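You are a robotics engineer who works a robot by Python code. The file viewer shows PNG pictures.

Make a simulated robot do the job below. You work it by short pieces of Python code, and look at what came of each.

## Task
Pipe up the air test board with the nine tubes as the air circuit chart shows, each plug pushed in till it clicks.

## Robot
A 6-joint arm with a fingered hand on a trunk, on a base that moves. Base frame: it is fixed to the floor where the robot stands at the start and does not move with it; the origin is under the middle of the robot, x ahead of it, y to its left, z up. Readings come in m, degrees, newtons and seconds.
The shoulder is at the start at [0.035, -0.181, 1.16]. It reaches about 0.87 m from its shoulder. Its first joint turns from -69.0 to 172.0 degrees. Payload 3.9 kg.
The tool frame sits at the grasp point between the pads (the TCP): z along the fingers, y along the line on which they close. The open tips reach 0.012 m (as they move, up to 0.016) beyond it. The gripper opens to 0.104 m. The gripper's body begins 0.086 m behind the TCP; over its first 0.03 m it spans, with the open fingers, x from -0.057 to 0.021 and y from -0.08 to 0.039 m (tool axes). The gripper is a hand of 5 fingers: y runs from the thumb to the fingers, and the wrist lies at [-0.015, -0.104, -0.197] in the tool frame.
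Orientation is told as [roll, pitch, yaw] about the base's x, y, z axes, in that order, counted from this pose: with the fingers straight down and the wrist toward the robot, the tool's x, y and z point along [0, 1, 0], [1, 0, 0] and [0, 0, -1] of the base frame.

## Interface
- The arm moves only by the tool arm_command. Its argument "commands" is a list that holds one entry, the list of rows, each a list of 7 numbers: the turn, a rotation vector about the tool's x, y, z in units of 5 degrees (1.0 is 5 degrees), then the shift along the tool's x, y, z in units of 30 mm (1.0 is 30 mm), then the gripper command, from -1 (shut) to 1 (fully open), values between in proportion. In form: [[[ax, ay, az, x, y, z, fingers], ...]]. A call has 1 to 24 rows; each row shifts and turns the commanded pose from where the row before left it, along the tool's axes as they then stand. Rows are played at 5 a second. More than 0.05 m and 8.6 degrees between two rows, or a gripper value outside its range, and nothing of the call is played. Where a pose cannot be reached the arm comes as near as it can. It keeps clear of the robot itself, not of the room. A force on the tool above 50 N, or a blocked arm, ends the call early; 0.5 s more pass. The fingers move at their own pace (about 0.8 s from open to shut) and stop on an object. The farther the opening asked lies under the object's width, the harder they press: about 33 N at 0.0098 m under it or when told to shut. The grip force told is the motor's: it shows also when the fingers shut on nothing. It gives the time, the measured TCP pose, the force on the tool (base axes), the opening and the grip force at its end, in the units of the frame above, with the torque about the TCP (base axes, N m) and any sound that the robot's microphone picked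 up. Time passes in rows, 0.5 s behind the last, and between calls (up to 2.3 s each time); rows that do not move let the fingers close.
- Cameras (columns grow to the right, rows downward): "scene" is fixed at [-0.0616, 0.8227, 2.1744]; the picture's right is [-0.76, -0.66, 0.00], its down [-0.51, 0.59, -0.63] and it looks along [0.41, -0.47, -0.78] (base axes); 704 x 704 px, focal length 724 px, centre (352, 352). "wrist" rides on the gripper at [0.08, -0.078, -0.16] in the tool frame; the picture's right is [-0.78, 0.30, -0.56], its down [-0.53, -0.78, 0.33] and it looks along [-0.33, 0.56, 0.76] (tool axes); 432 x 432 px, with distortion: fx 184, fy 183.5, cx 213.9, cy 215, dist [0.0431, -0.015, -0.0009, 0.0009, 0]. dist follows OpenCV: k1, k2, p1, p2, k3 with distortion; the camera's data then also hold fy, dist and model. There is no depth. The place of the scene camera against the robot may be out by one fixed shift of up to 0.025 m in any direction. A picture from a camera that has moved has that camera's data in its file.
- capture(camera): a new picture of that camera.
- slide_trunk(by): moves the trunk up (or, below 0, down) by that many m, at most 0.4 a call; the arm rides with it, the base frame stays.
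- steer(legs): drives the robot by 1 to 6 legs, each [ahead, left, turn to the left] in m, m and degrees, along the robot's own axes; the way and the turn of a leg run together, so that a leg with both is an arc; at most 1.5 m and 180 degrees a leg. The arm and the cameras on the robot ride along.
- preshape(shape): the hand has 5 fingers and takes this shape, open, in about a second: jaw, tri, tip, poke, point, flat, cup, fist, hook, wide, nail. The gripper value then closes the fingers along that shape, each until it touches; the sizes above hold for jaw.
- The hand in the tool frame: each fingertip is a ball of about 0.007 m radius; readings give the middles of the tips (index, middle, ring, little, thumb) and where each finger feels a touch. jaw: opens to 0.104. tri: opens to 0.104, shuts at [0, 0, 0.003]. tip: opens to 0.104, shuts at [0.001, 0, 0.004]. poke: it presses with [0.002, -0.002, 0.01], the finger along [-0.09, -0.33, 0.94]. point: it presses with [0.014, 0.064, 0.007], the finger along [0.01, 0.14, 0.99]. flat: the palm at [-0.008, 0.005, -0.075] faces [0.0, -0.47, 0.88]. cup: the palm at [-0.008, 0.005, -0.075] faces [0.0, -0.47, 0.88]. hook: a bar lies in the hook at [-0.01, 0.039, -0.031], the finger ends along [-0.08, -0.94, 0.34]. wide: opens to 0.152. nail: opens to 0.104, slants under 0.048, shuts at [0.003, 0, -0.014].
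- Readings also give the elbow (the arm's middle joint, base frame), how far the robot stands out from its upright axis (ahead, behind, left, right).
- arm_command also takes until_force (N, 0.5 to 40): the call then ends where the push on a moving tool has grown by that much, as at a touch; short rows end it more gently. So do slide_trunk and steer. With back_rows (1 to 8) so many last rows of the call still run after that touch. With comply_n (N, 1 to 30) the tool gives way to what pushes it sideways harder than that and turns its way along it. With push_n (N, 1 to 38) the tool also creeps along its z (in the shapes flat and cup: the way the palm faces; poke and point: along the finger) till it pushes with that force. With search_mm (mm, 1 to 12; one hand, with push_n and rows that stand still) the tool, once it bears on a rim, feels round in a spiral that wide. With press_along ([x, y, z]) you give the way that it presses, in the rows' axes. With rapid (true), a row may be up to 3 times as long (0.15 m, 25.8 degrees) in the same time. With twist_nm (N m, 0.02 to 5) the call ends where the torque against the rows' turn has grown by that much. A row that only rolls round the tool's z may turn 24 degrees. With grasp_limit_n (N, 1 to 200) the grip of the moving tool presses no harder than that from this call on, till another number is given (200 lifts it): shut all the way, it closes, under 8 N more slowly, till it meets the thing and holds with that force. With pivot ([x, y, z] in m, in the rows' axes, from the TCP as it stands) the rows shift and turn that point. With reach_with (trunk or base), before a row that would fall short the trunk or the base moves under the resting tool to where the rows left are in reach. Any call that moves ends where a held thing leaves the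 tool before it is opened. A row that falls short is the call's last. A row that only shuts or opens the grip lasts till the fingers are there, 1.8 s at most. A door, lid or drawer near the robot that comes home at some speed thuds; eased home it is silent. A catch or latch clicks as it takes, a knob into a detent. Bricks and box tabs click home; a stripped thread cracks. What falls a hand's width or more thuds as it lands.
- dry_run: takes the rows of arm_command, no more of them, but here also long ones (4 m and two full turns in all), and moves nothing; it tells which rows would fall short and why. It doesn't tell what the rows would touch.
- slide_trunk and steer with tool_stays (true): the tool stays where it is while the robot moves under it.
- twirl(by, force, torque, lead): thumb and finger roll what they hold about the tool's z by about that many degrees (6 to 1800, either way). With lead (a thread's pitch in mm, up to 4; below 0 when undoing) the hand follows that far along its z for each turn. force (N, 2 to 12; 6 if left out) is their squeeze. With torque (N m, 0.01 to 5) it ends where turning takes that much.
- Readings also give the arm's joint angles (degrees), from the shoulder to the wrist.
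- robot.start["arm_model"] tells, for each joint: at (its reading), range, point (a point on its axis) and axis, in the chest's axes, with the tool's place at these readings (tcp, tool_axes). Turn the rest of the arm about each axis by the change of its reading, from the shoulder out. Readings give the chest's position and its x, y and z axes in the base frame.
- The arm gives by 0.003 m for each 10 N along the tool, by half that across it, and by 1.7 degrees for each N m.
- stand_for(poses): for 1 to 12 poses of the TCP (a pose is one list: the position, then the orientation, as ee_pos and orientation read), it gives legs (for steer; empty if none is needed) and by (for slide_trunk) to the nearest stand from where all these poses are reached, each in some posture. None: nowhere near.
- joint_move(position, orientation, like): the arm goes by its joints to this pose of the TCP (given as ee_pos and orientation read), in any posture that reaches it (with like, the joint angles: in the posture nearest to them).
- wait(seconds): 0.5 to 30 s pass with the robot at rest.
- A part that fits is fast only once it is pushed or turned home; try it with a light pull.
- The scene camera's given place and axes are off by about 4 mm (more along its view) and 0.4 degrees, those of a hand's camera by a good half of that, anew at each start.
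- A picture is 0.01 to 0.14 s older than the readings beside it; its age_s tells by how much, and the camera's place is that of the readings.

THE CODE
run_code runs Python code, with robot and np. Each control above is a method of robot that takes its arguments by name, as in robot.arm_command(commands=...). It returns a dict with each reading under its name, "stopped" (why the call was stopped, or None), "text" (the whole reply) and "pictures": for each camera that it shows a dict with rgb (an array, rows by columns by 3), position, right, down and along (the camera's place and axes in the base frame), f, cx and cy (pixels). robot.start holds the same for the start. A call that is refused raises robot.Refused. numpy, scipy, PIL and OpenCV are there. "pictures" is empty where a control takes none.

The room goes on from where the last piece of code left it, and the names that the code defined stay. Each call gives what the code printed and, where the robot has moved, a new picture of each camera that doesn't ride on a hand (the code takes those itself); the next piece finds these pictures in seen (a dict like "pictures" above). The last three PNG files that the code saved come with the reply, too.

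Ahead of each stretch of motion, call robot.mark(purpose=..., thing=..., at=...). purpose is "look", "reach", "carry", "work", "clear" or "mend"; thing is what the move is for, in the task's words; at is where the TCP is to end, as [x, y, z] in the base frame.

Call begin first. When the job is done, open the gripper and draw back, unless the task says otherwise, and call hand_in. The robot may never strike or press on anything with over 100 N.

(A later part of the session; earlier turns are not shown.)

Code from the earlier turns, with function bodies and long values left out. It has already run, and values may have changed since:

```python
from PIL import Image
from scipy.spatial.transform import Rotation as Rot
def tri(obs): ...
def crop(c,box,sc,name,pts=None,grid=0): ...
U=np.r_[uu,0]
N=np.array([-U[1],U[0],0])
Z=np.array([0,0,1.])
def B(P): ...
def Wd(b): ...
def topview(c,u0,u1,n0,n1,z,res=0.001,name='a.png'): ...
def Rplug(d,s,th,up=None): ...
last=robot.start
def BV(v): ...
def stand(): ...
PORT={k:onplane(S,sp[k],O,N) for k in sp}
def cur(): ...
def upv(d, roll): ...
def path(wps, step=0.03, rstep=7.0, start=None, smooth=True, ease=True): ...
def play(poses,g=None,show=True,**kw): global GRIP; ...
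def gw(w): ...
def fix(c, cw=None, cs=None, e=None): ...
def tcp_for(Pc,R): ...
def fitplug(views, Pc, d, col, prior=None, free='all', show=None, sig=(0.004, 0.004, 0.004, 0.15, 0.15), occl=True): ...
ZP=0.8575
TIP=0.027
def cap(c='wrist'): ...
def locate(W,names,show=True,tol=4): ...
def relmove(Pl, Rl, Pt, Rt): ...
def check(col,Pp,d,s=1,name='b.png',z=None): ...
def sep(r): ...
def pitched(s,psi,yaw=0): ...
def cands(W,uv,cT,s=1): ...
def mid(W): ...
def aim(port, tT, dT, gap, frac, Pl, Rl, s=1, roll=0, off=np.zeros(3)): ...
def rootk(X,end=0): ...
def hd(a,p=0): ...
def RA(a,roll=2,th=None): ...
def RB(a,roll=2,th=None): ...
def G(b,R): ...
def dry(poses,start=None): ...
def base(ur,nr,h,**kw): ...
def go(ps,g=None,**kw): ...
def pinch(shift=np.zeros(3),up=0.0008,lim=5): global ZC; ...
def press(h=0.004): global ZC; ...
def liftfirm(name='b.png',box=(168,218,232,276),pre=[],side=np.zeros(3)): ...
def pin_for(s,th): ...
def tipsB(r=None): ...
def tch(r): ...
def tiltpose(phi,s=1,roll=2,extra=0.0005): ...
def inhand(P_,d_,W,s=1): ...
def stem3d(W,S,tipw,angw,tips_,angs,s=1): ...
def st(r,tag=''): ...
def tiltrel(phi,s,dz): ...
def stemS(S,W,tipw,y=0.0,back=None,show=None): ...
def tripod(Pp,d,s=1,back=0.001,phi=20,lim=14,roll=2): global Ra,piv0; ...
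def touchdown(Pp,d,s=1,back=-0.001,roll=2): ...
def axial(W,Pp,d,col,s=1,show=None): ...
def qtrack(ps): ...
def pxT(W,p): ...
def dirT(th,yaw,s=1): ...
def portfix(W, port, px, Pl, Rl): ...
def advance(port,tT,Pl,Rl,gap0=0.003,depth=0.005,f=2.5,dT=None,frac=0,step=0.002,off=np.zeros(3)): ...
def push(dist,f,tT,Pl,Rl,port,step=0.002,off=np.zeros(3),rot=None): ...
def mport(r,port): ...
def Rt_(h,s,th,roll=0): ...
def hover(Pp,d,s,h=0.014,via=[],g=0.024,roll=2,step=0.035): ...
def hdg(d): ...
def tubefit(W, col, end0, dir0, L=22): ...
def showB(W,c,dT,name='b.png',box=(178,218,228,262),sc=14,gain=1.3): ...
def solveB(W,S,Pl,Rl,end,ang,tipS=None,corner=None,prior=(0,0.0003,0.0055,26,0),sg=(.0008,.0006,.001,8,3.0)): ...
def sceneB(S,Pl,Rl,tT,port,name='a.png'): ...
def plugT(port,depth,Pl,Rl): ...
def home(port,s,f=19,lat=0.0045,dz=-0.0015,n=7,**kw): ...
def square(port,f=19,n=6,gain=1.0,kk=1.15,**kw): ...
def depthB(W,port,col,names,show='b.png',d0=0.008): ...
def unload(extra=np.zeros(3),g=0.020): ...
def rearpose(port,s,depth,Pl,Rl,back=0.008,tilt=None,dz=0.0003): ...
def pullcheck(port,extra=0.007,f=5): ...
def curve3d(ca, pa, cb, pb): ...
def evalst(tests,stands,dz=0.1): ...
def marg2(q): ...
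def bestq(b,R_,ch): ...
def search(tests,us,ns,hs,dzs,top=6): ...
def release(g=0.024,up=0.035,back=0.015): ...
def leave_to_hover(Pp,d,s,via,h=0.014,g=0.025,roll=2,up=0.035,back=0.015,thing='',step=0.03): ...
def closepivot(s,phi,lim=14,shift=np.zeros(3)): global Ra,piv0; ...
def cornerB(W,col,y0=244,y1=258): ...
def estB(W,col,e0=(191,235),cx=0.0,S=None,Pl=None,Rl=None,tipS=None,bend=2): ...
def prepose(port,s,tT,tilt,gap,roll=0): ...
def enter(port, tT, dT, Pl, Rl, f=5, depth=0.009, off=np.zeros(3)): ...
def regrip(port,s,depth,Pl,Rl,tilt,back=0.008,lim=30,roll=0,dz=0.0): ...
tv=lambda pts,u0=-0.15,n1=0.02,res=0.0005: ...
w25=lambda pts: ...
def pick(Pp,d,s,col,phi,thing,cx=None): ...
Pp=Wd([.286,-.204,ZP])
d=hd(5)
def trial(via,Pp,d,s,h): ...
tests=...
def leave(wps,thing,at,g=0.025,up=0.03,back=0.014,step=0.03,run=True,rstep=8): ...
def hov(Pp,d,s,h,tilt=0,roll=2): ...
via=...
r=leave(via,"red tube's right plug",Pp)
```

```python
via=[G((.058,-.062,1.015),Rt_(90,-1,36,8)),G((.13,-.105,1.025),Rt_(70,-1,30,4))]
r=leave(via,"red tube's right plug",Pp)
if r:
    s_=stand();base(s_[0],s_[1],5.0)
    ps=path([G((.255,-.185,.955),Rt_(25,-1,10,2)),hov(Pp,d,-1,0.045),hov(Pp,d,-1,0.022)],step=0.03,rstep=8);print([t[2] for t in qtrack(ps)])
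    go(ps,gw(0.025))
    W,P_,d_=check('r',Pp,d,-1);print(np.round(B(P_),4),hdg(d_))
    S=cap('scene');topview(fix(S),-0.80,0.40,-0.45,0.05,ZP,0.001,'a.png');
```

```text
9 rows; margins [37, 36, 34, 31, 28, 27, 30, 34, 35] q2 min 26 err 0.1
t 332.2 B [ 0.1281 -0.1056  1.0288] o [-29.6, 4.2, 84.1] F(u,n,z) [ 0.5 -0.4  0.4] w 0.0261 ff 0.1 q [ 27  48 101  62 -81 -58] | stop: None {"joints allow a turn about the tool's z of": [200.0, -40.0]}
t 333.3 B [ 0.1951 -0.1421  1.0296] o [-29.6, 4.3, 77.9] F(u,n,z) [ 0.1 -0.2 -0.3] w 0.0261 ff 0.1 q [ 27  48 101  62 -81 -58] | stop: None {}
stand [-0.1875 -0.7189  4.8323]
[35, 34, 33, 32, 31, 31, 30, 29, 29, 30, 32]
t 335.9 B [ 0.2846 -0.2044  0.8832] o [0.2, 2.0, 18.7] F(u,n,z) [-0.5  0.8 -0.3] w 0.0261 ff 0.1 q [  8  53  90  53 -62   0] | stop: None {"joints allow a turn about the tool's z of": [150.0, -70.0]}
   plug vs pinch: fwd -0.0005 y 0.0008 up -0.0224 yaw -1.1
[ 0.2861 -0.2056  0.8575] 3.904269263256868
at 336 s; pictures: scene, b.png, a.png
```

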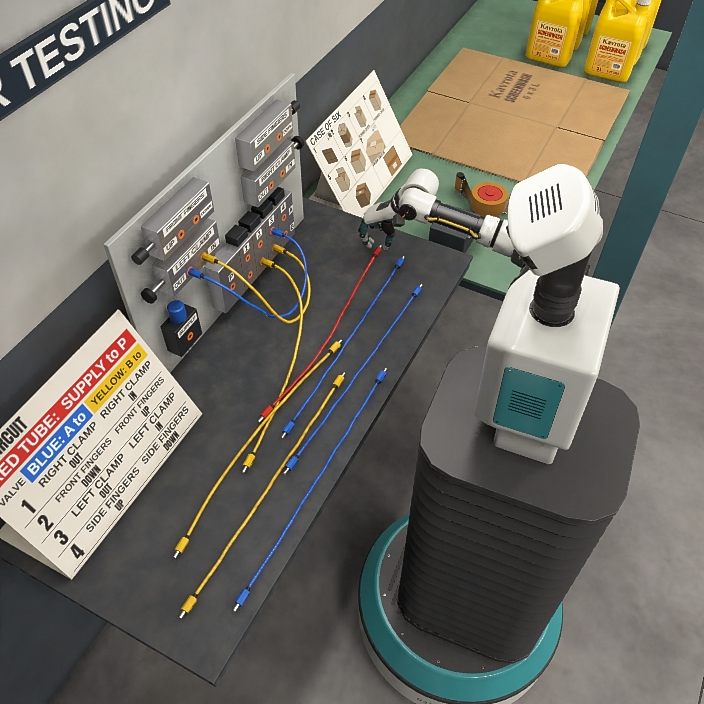

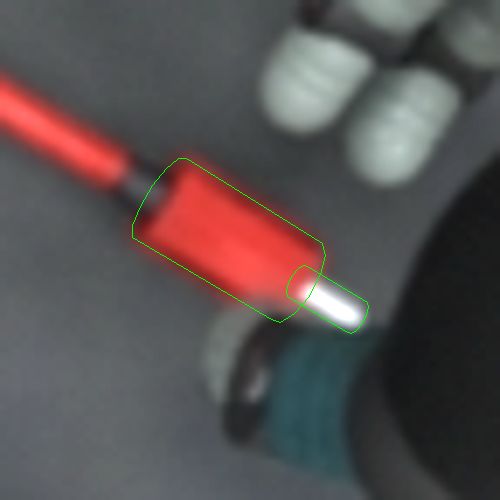

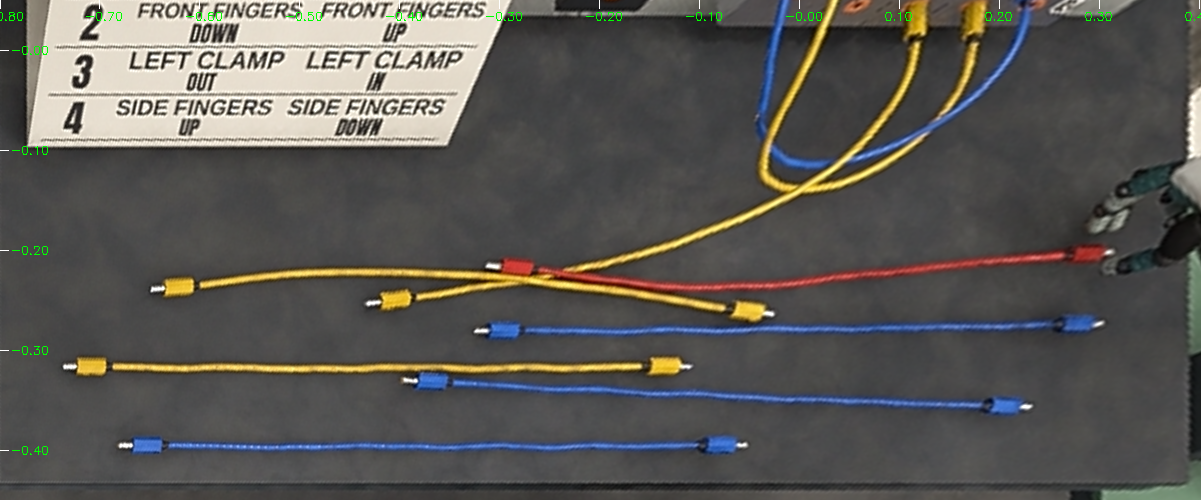

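```python
Ws=pick(P_,d_,-1,'r',31,"red tube's right plug")
```

```text
touch z 0.8621 w 24.8 ff 0.0 F [ 1.4 -0.7  1. ] stopped in row 5: the force on the tool changed by 
   tips [[7.6, 19.6, 4.1], [-8.3, 20.6, 4.0], [0.3, -20.5, 2.5]] touch [[3.9, 0.6, 7.5], None, None]
   in hand c [2.8 0.2 5.5] theta 0.2 yaw -1.5 world pitch 0.0
close z 0.8631 w 9.7 ff 4.8 F [0.6 0.5 3.1]  
   tips [[9.0, 10.6, 4.6], [-9.3, 11.9, 4.3], [0.6, -14.1, 3.5]] touch [[-0.9, -1.3, 3.2], [0.4, -5.9, 0.2], [-0.9, 4.6, 0.2]]
pivot z 0.8669 w 8.3 ff 5.1 F [-1.1  0.8  5.8]  
   tips [[8.9, 8.3, 4.4], [-8.7, 11.4, 3.0], [-0.2, -14.6, 2.8]] touch [[2.4, -0.9, 3.7], [0.5, -5.9, 4.3], [0.4, 7.2, 1.7]]
firm z 0.8694 w 6.8 ff 13.3 F [ 0.2  0.9 -0.5]  
   tips [[8.9, 11.3, 5.1], [-9.1, 10.0, 3.1], [-0.2, -12.0, 2.8]] touch [[-1.0, -4.4, -1.8], [1.0, -3.1, 4.9], [0.7, 4.4, 1.1]]
at 342 s; pictures: scene, a.png, b.png
```

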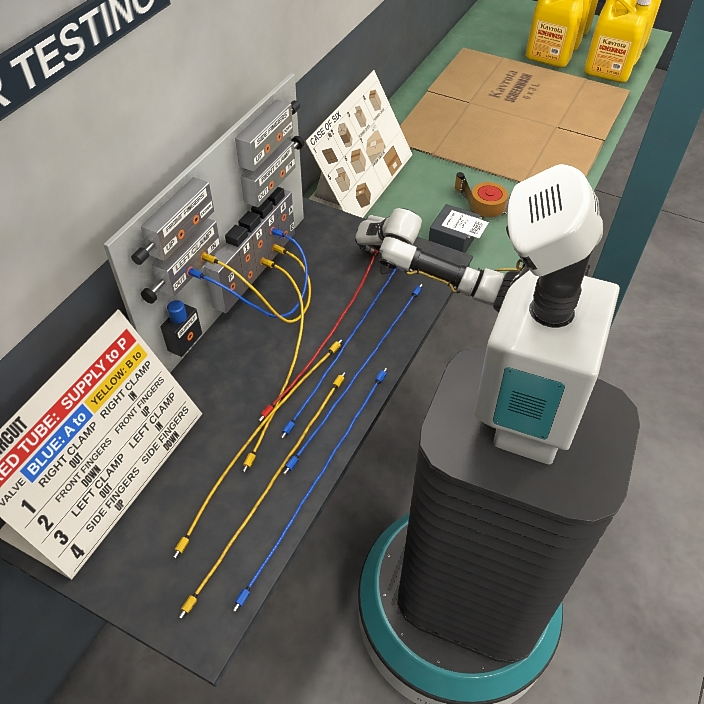

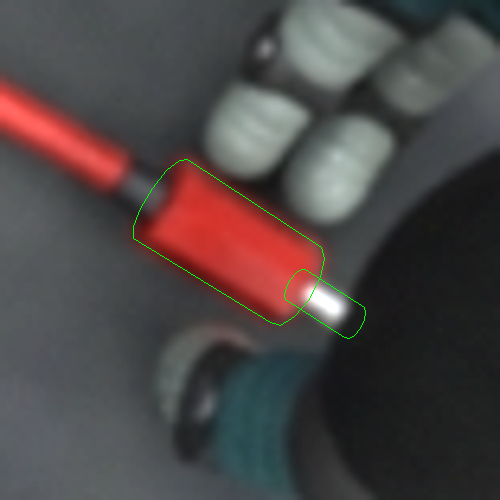

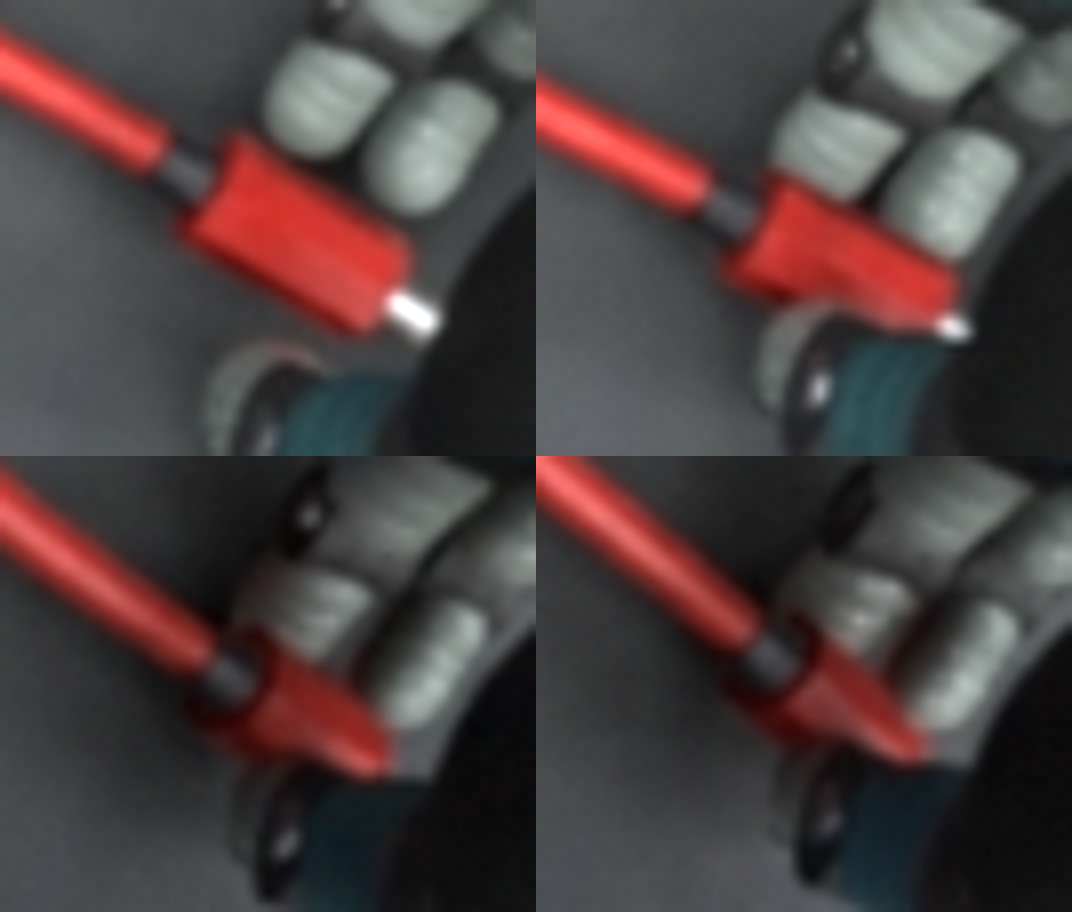

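```python
W=Ws[-1];e=tubefit(W,'r',(191,237),(-1,-0.8));print(e)
c,dT=solveB(W,None,None,None,e[0],e[1]-0,None,211.5,prior=(0.0006,0.0,0.0055,26,0),sg=(.0012,.0008,.001,10,3.0))
showB(W,c,dT,gain=1.8)
TH=30;PIN=np.array([.001,-.001,.006]);tT=c+TIP*dT
Pq,Rq=prepose('P',-1,tT,31,0.016,0)
wps=[G((.275,-.203,.91),Rt_(8,-1,31,2)),G((.20,-.17,1.015),Rt_(28,-1,31,2)),G((.08,-.12,1.05),Rt_(55,-1,31,1)),G((-.03,-.085,1.04),Rt_(80,-1,31,0)),(Pq+0.03*Z-0.012*N,Rq),(Pq,Rq)]
ps=path(wps,step=0.022,rstep=5);print(len(ps),[t[2] for t in qtrack(ps)],dry(ps)[:60])
```

```text
(array([191.3545, 237.3564]), np.float64(40.38442376549246), array([0.0236, 6.8196]))
c [ 2.  -1.1  7. ] theta 34.7 yaw 7.7 tip [-20.    2.5  22.2] res [ 0.  -0.4  0.9  1.1]
26 [47, 44, 41, 38, 36, 35, 33, 32, 30, 28, 27, 25, 24, 22, 21, 20, 19, 19, 18, 18, 18, 20, 22, 23, 27, 28] every row is in reach
fingertips at the last pose, as now be
at 342 s; pictures: scene, b.png
```

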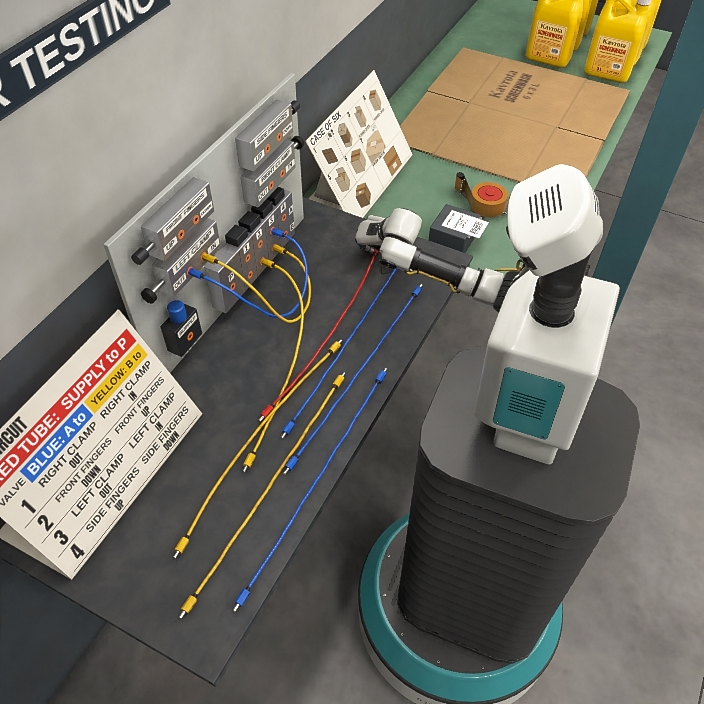

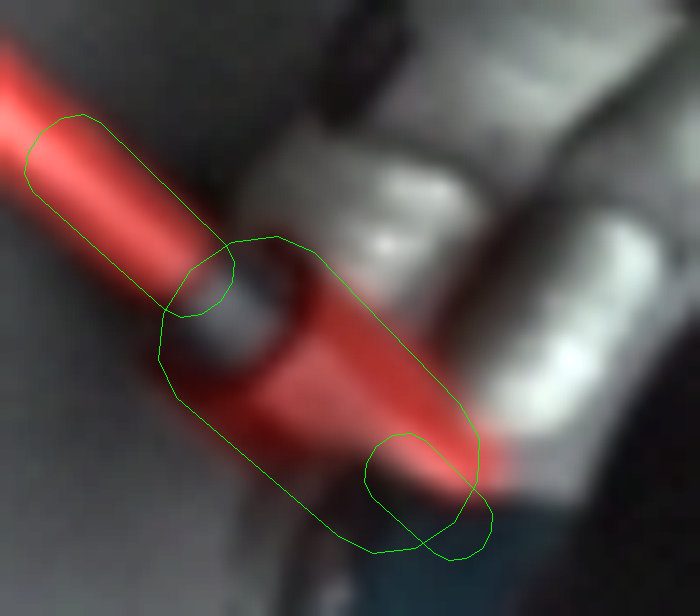

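```python
robot.mark(purpose='carry',thing="red tube's plug to port P",at=Pq.tolist())
r=play(ps[:21],-1);st(r)
W=cap();Image.fromarray(W['rgb']).resize((864,864),Image.BICUBIC).save('c.png');showB(W,c,dT,gain=1.5)
```

```text
t 347.1 B [-0.0354 -0.0832  1.0372] o [-31.0, -0.3, 95.1] F(u,n,z) [ 0.9 -0.2 -0.4] w 0.0058 ff 13.3 q [ 42   9  96  39 -96 -72] | stop: None {'touch': [[0.0079, 0.0071, 0.004], [-0.0076, 0.0051, 0.0084], None, None, [0.001, -0.0064, 0.0043]], "joints allow a turn about the tool's z of": [80.0, -30.0]}
 z 1.0372 w 5.8 ff 13.3 F [ 0.9 -0.2 -0.4]  
   tips [[9.1, 9.9, 5.1], [-8.4, 10.3, 4.2], [-0.2, -12.0, 2.8]] touch [[-1.2, -2.8, -1.1], [0.8, -5.2, 4.2], [1.2, 5.6, 1.5]]
at 348 s; pictures: scene, c.png, b.png
```

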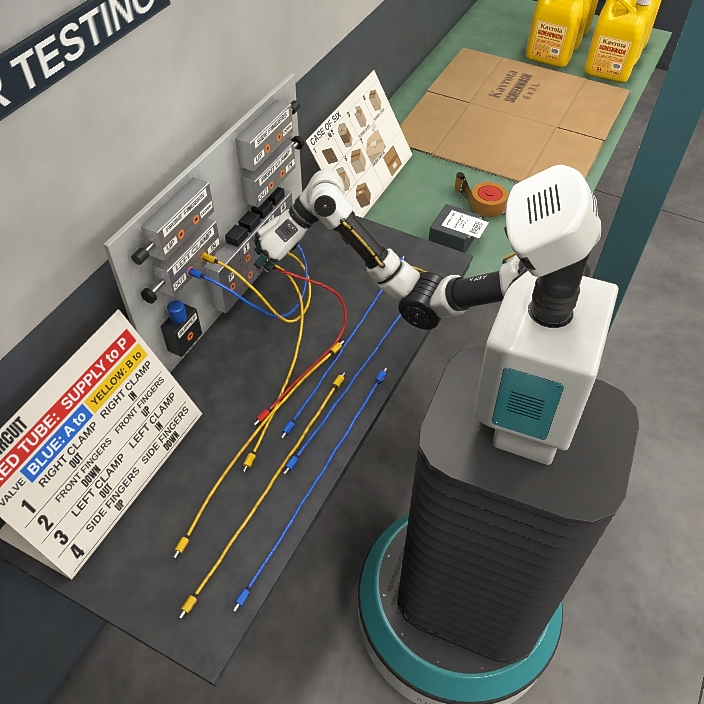

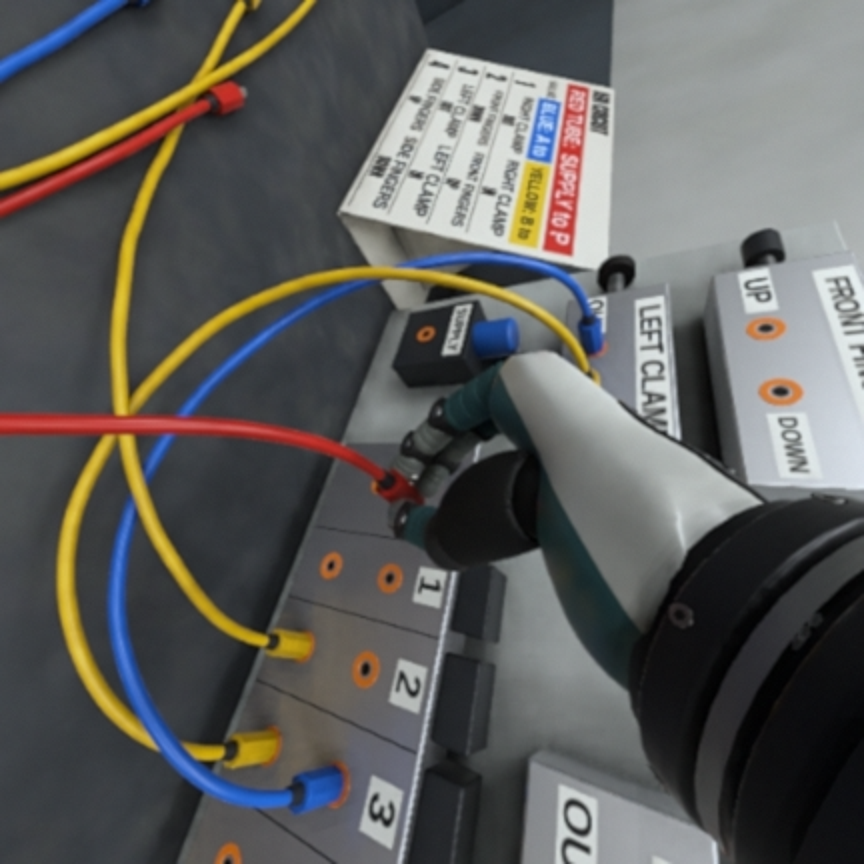

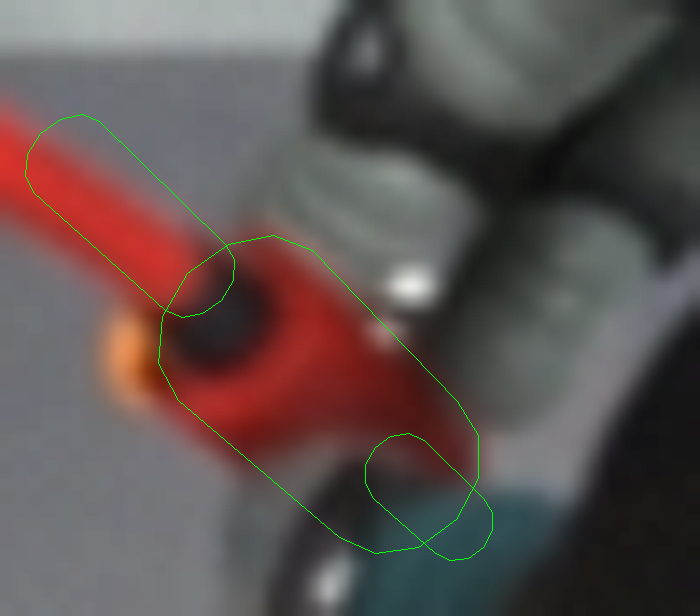

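```python
e=tubefit(W,'r',(191,237),(-1,-0.7),L=14);print(e)
c,dT=solveB(W,None,None,None,e[0],e[1]+3,None,211.5,prior=(0.0012,-0.0005,0.006,28,0),sg=(.0012,.0008,.001,10,3.0));tT=c+TIP*dT
Pl,Rl=locate(W,['1A','1B','2A','FF_UP','FF_DOWN','SUP'])
Pq,Rq=prepose('P',-1,tT,31,0.014,0);Pq,Rq=relmove(Pl,Rl,Pq,Rq)
r=go(path([(Pq+0.03*Z-0.012*N,Rq),(Pq,Rq)],step=0.02,rstep=5),-1);st(r)
W=cap();S=cap('scene');Pl,Rl=locate(W,['1A','1B','2A','4B','4A','SUP'])
e=tubefit(W,'r',(191,237),(-1,-0.8),L=14);print(e)
c,dT=solveB(W,None,None,None,e[0],e[1],None,211.5,prior=(0.0012,-0.0005,0.006,28,0),sg=(.0012,.0008,.001,10,3.0));tT=c+TIP*dT
print('tip-port',np.round(BV(Pl+Rl@tT-PORT['P'])*1000,1))
showB(W,c,dT,gain=1.6);sceneB(S,Pl,Rl,tT,'P');Image.fromarray(W['rgb']).resize((864,864),Image.BICUBIC).save('c.png')
```

```text
(array([191.3041, 238.3229]), np.float64(34.75007920362864), array([-0.0307,  6.4648]))
c [ 1.8 -1.5  7.1] theta 35.0 yaw 8.9 tip [-20.1   2.6  22.4] res [-0.1 -0.4  1.2  0.9]
1A ([1.55, -0.33], np.float64(1.22)); 1B ([1.46, -0.36], np.float64(1.24)); 2A ([1.72, -0.76], np.float64(1.22)); FF_UP ([1.02, 0.44], np.float64(1.06)); FF_DOWN ([1.27, 0.15], np.float64(1.07)); SUP ([0.59, 0.44], np.float64(1.5)); 
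loc-read [-0.0005 -0.0017 -0.0013] rms px 0.19
t 350.4 B [-0.0354 -0.083   1.0374] o [-30.9, -0.3, 94.9] F(u,n,z) [-0.3 -0.5 -0.3] w 0.0 ff 12.4 q [ 42   9  95  38 -96 -72] | stop: stopped in row 1: the held thing left the tool; the commanded pose is now the measured one {"joints allow a turn about the tool's z of": [80.0, -30.0], 'stopped in row 1': 'the held thing left the tool; the commanded pose is now the measured one'}
 z 1.0374 w 0.0 ff 12.4 F [-0.3 -0.5 -0.3] stopped in row 1: the held thing left the tool; th 
   tips [[8.8, 1.5, 3.5], [-9.0, 3.5, 2.9], [0.6, -2.9, 2.3]] touch [None, None, None]
1A ([1.54, 1.58], np.float64(1.27)); 1B ([1.4, 1.41], np.float64(1.3)); 2A ([1.72, 1.59], np.float64(1.24)); 4B None; 4A None; SUP ([0.66, 1.3], np.float64(1.58)); 
loc-read [-0.0003 -0.0017 -0.0004] rms px 0.09
(array([190.4826, 240.835 ]), np.float64(55.87988701001199), array([0.602, 5.992]))
c [ 0.6 -4.1  8.4] theta 34.6 yaw 5.7 tip [-21.5  -1.4  23.7] res [ 1.2 -1.9 -3.6 -0.3]
tip-port [ 40.2 -54.7  76.5]
pred tip px [258.4294 258.9347] port px [232.5252 285.8884]
at 350 s; pictures: scene, b.png, a.png, c.png
```

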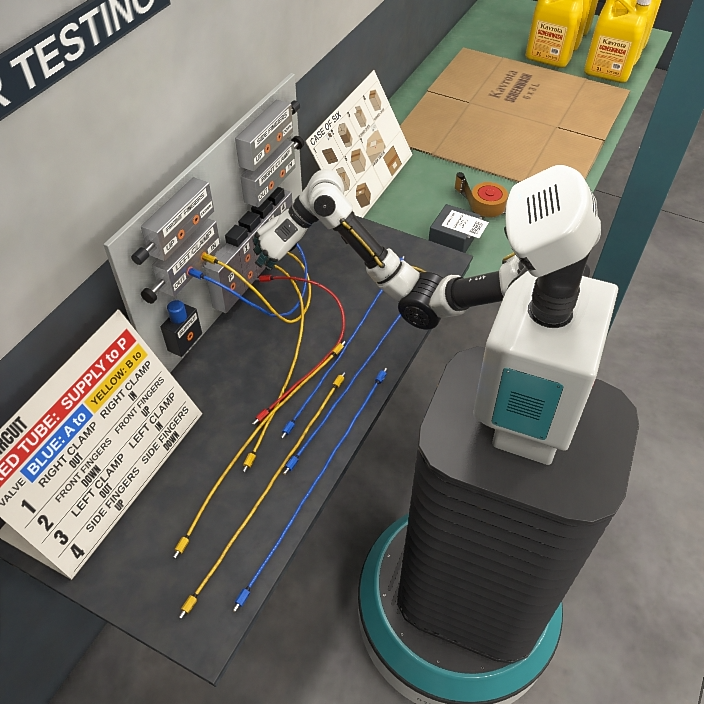

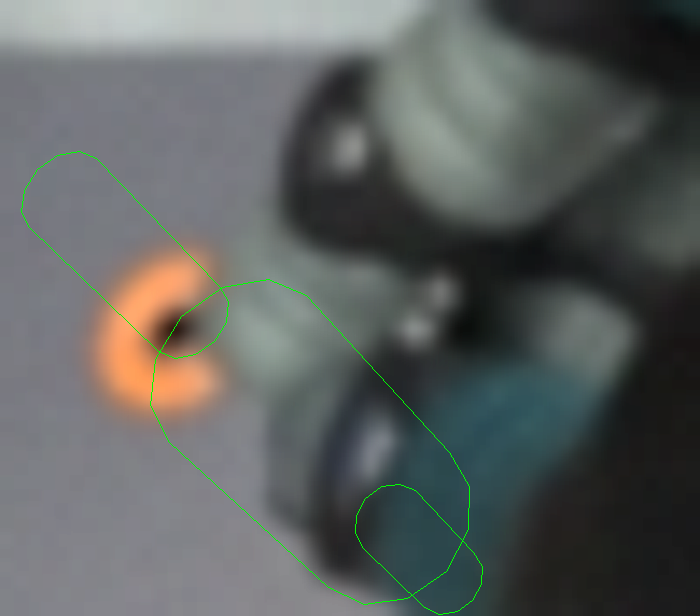

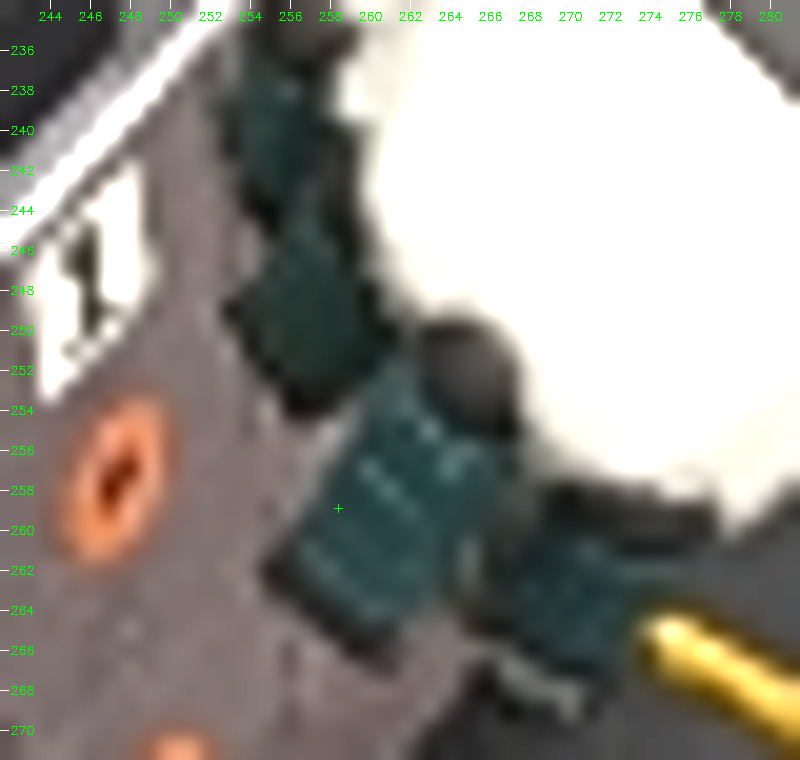

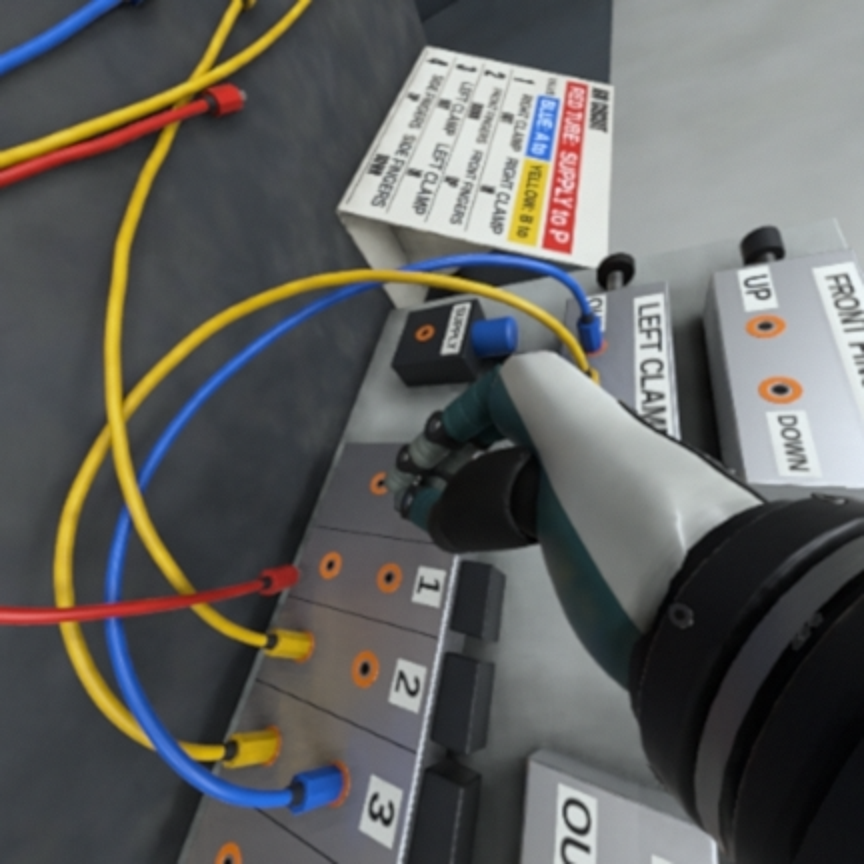

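```python
W=cap();S=cap('scene');Pl,Rl=locate(W,['1A','1B','2A','FF_UP','FF_DOWN','SUP'])
def wfix(W,Pl,Rl):
    e=np.r_[Pl-W['tcp'],Rot.from_matrix(Rl@W['R'].T).as_rotvec()];return fix(W,e=e)
Wf=wfix(W,Pl,Rl);Sf=fix(S)
crop(Wf,(100,265,180,335),12,'b.png',grid=5);crop(Sf,(245,255,305,300),16,'a.png',grid=5);
print(last.get('heard'))
```

```text
1A ([1.55, 1.58], np.float64(1.27)); 1B ([1.41, 1.41], np.float64(1.3)); 2A ([1.72, 1.59], np.float64(1.24)); FF_UP ([2.1, 1.37], np.float64(1.09)); FF_DOWN ([2.44, 1.48], np.float64(1.08)); SUP ([0.65, 1.31], np.float64(1.58)); 
loc-read [-0.0004 -0.0011 -0.0011] rms px 0.17
None
at 350 s; pictures: b.png, a.png
```

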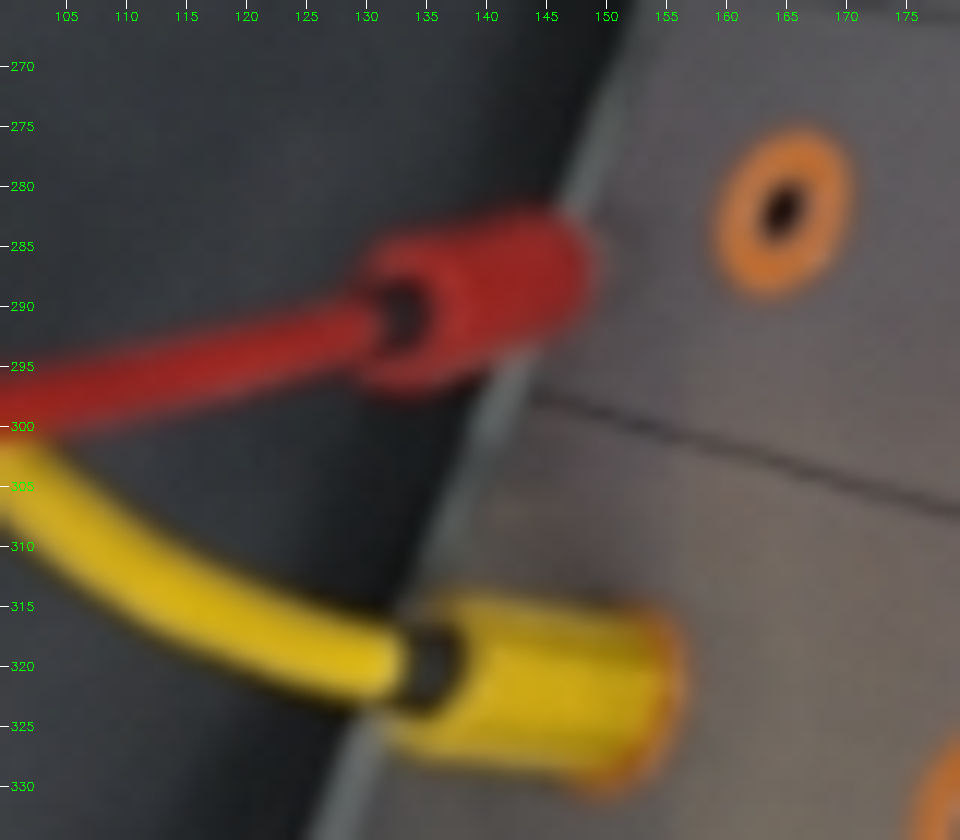

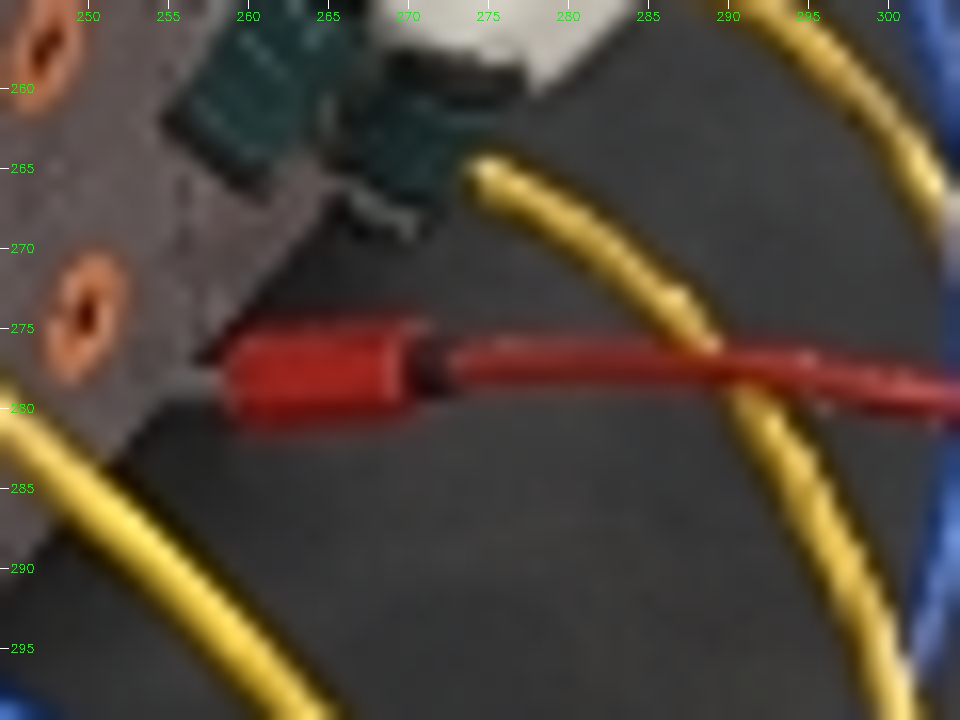

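```python
Pc_,res_=tri([(Wf,(133,290.7)),(Sf,(271.3,277.7))]);print(np.round(B(Pc_),4),res_)
Pf_,res_=tri([(Wf,(144.8,287.3)),(Sf,(259.5,278.3))]);print(np.round(B(Pf_),4),res_,np.linalg.norm(Pf_-Pc_))
d0=(Pf_-Pc_)/np.linalg.norm(Pf_-Pc_);print(hdg(d0),np.degrees(np.arcsin(d0[2])))
P_,d_=fitplug([W,S],Pf_-0.013*d0,d0,'r',show='b.png');print(np.round(B(P_),4),hdg(d_),np.degrees(np.arcsin(d_[2])),'tip',np.round(B(P_+TIP*d_),4))
cv=curve3d(Wf,[(120,293.5),(100,298),(70,304),(40,307),(10,308)],Sf,[(273,277.5),(285,277),(295,278),(305,279.7),(320,285),(333,294),(342,308),(345,325)])
```

```text
[ 0.0218 -0.0463  0.9195] [np.float64(0.000545942160838759), np.float64(0.0005459421608391349)]
[ 0.0141 -0.017   0.9094] [np.float64(0.00047599991949008364), np.float64(0.0004759999194899687)] 0.032002333370932765
104.76429291214517 -18.479328539539626
[ 0.0199 -0.0265  0.9116] 111.59477657410389 -9.903395110798535 tip [ 0.0101 -0.0018  0.9069]
[ 0.028 -0.068  0.925] 0.1
[ 0.036 -0.093  0.928] 0.0
[ 0.045 -0.118  0.927] 0.1
[ 0.051 -0.139  0.923] 0.2
[ 0.054 -0.157  0.92 ] 0.1
at 350 s; pictures: b.png
```

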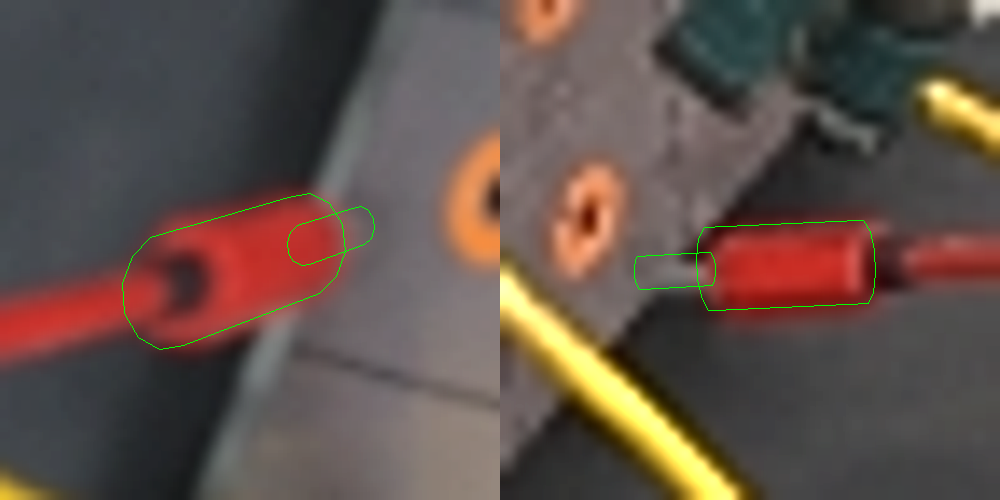

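```python
Pp=Wd([.0185,-.028,.9125]);d=hd(107,-15)
Rg=Rplug(d,-1,41,upv(d,-24));cg=np.array([0,-0.0005,0.001]);Pg=Pp-Rg@cg
def clear(P,R,tag=''):
    pts={'knuckle':(-.050,.022,-.041),'thumb':(0,-.019,.003),'thumb2':(0,-.032,-.018),'thumbbase':(0,-.06,-.06),'cam':(.08,-.078,-.16),'wrist':(-.015,-.104,-.197),'mid':(-.009,.019,.004),'fingerside':(-.05,.039,-.10)}
    print(tag,{k:np.round(B(P+R@np.array(v)),3).tolist() for k,v in pts.items()})
clear(Pg,Rg)
Ph=Pg-Rg[:,2]*0.022
P2,R2=relmove(Pl,Rl,Ph,Rg)
ps=path([(P2-R2[:,2]*0.04-0.005*N,R2),(P2,R2)],step=0.025,rstep=6);print([t[2] for t in qtrack(ps)],dry(ps)[:50])
```

```text
{'knuckle': [-0.033, -0.02, 0.958], 'thumb': [0.034, -0.02, 0.918], 'thumb2': [0.042, -0.026, 0.941], 'thumbbase': [0.059, -0.038, 0.987], 'cam': [0.099, -0.145, 1.047], 'wrist': [0.066, -0.082, 1.124], 'mid': [-0.002, -0.027, 0.906], 'fingerside': [-0.057, -0.057, 1.001]}
[17, 16, 14, 12, 11, 10, 10, 12, 16, 19] every row is in reach
fingertips at the last pose,
at 350 s; pictures: scene
```

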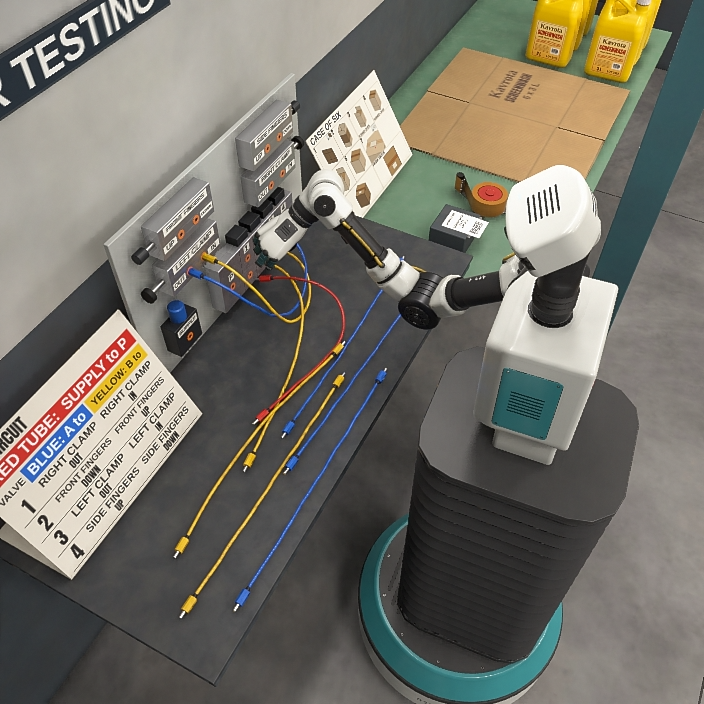

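```python
Rg=Rplug(d,-1,35,upv(d,-24));Pg=Pp-Rg@cg;clear(Pg,Rg);print('body front',np.round(B(Pg+Rg@np.array([-.058,-.06,-.10])),3),np.round(B(Pg+Rg@np.array([-.058,0.0,-.06])),3))
P2,R2=relmove(Pl,Rl,Pg-Rg[:,2]*0.022,Rg)
ps=path([(P2-R2[:,2]*0.035-0.008*N,R2),(P2,R2)],step=0.025,rstep=6);print([t[2] for t in qtrack(ps)])
robot.mark(purpose='mend',thing="red tube's plug that slipped out",at=Pg.tolist())
r=go(ps,gw(0.023));st(r)
W=cap();S=cap('scene');Pl,Rl=locate(W,['1A','1B','2A','4B','4A','SUP','P'])
Wf=wfix(W,Pl,Rl)
a=showB(W,Rl.T@(Pp-Pl),Rl.T@d,box=(160,210,230,270),sc=12)
Image.fromarray(W['rgb']).resize((864,864),Image.BICUBIC).save('c.png')
```

```text
{'knuckle': [-0.034, -0.014, 0.955], 'thumb': [0.035, -0.02, 0.918], 'thumb2': [0.041, -0.025, 0.941], 'thumbbase': [0.056, -0.033, 0.989], 'cam': [0.089, -0.136, 1.06], 'wrist': [0.056, -0.065, 1.13], 'mid': [-0.002, -0.026, 0.905], 'fingerside': [-0.061, -0.046, 1.0]}
body front [ 0.018 -0.003  1.041] [-0.024 -0.008  0.983]
[17, 15, 13, 11, 10, 9, 9, 11, 16, 17]
t 353.9 B [ 0.0129 -0.0379  0.9324] o [-18.7, 23.3, 127.4] F(u,n,z) [ 0.6 -0.1 -0.3] w 0.0231 ff 0.1 q [  61    5   45   22  -96 -119] | stop: None {"joints allow a turn about the tool's z of": [240.0, -10.0]}
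 z 0.9324 w 23.1 ff 0.1 F [ 0.6 -0.1 -0.3]  
   tips [[8.9, 19.1, 4.2], [-9.9, 18.3, 3.6], [0.1, -19.1, 2.9]] touch [None, None, None]
1A ([3.16, 0.88], np.float64(1.11)); 1B None; 2A ([3.63, 0.54], np.float64(1.15)); 4B ([3.0, 0.8], np.float64(1.16)); 4A None; SUP ([1.48, 0.52], np.float64(1.56)); P None; 
loc-read [ 0.0008 -0.0011 -0.0005] rms px 0.21
at 354 s; pictures: scene, b.png, c.png
```

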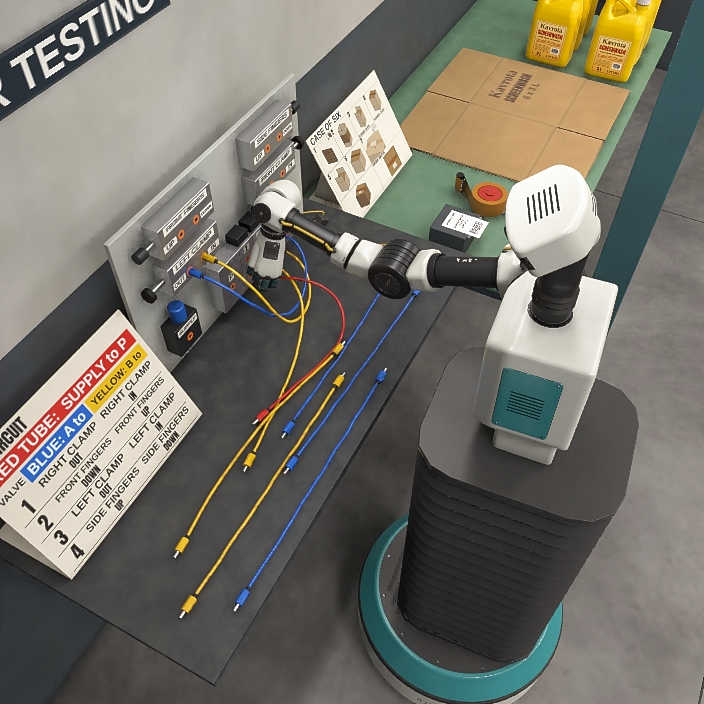

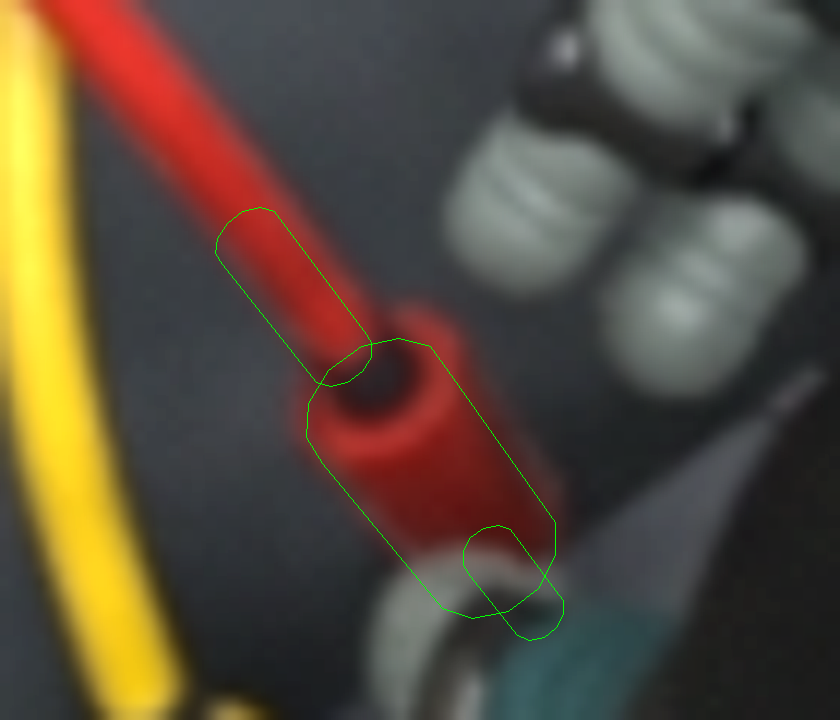

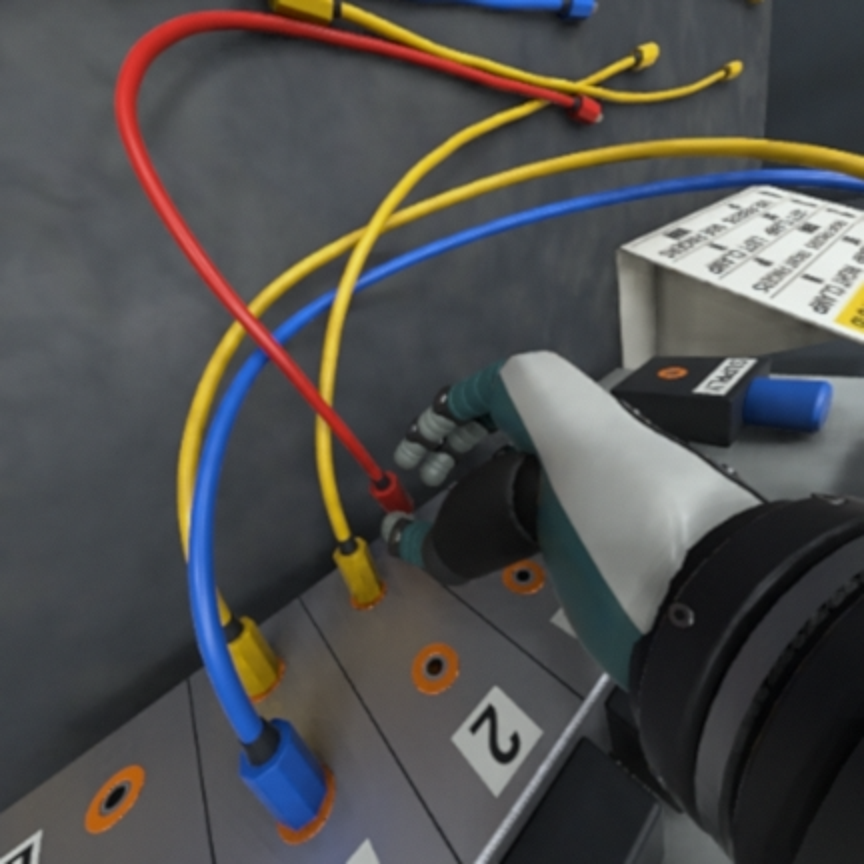

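```python
def reloc(W,Pl,Rl):
    W2=dict(W);dR=Rl@W['R'].T
    W2['position']=Pl+dR@(np.array(W['position'])-W['tcp'])
    for k in ('right','down','along'): W2[k]=dR@np.array(W[k])
    W2['tcp']=Pl;W2['R']=Rl;return W2
W2=reloc(W,Pl,Rl)
Pc2,res_=tri([(fix(W2),(191.0,241.2)),(Sf,(271.3,277.7))]);print(np.round(B(Pc2),4),res_)
Pc3,res_=tri([(fix(W2),(191.0,241.2)),(Sf,(271.3,277.7)),]);
Sold=dict(S);
P_,d_=fitplug([W2],Pp,d,'r',show='b.png',sig=(.002,.001,.0015,.06,.06));print(np.round(B(P_),4),hdg(d_),np.degrees(np.arcsin(d_[2])),'tip',np.round(B(P_+TIP*d_),4),'collar',np.round(B(P_-0.0185*d_),4))
```

```text
[ 0.0226 -0.0453  0.9184] [np.float64(0.0007936248096426194), np.float64(0.0007936248096429368)]
[ 0.0175 -0.0305  0.9118] 108.38096960711262 -17.308620777130002 tip [ 0.0094 -0.0061  0.9037] collar [ 0.0231 -0.0473  0.9173]
at 354 s; pictures: b.png
```

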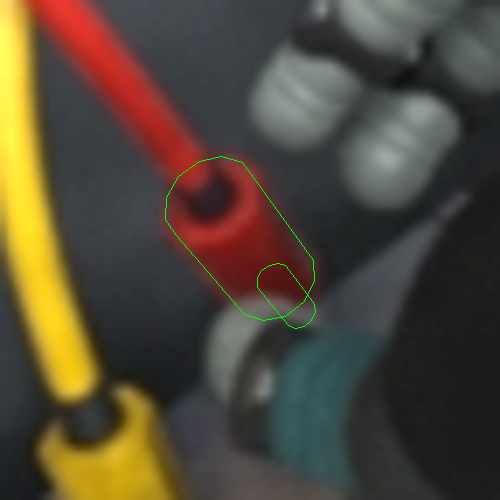

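```python
Pp=Wd([.0175,-.029,.9128]);d=hd(107.5,-16)
Rg=Rplug(d,-1,35,upv(d,-24));Pg=Pp-Rg@cg
P2,R2=relmove(Pl,Rl,Pg,Rg)
r=play(path([(P2,R2)],step=0.007,ease=False),gw(0.023),until_force=3,show=False);st(r,'down')
W=cap();Pl,Rl=locate(W,['1A','2A','4B','SUP'])
c=Rl.T@(Pp-Pl);dT=Rl.T@d;print(np.round(c*1000,1));showB(W,c,dT,box=(170,210,230,262),sc=14)
P_,d_=fitplug([reloc(W,Pl,Rl)],Pp,d,'r',show='a.png',sig=(.002,.001,.0015,.06,.06));print(np.round(B(P_),4),np.round(Rl.T@(P_-Pl)*1000,1))
```

```text
down z 0.9137 w 23.1 ff 0.1 F [ 0.6  0.7 -0.7]  
   tips [[8.9, 19.1, 4.2], [-9.9, 18.3, 3.6], [0.1, -19.1, 2.9]] touch [None, None, None]
1A ([-5.78, 4.17], np.float64(0.2)); 2A ([2.95, 3.22], np.float64(1.17)); 4B None; SUP ([0.7, 1.37], np.float64(1.53)); 
loc-read [-0.0002 -0.0011  0.0002] rms px 0.17
[ 1.3 -0.4  1.1]
[ 0.0172 -0.0303  0.9126] [2.3 0.4 0.6]
at 356 s; pictures: scene, b.png, a.png
```

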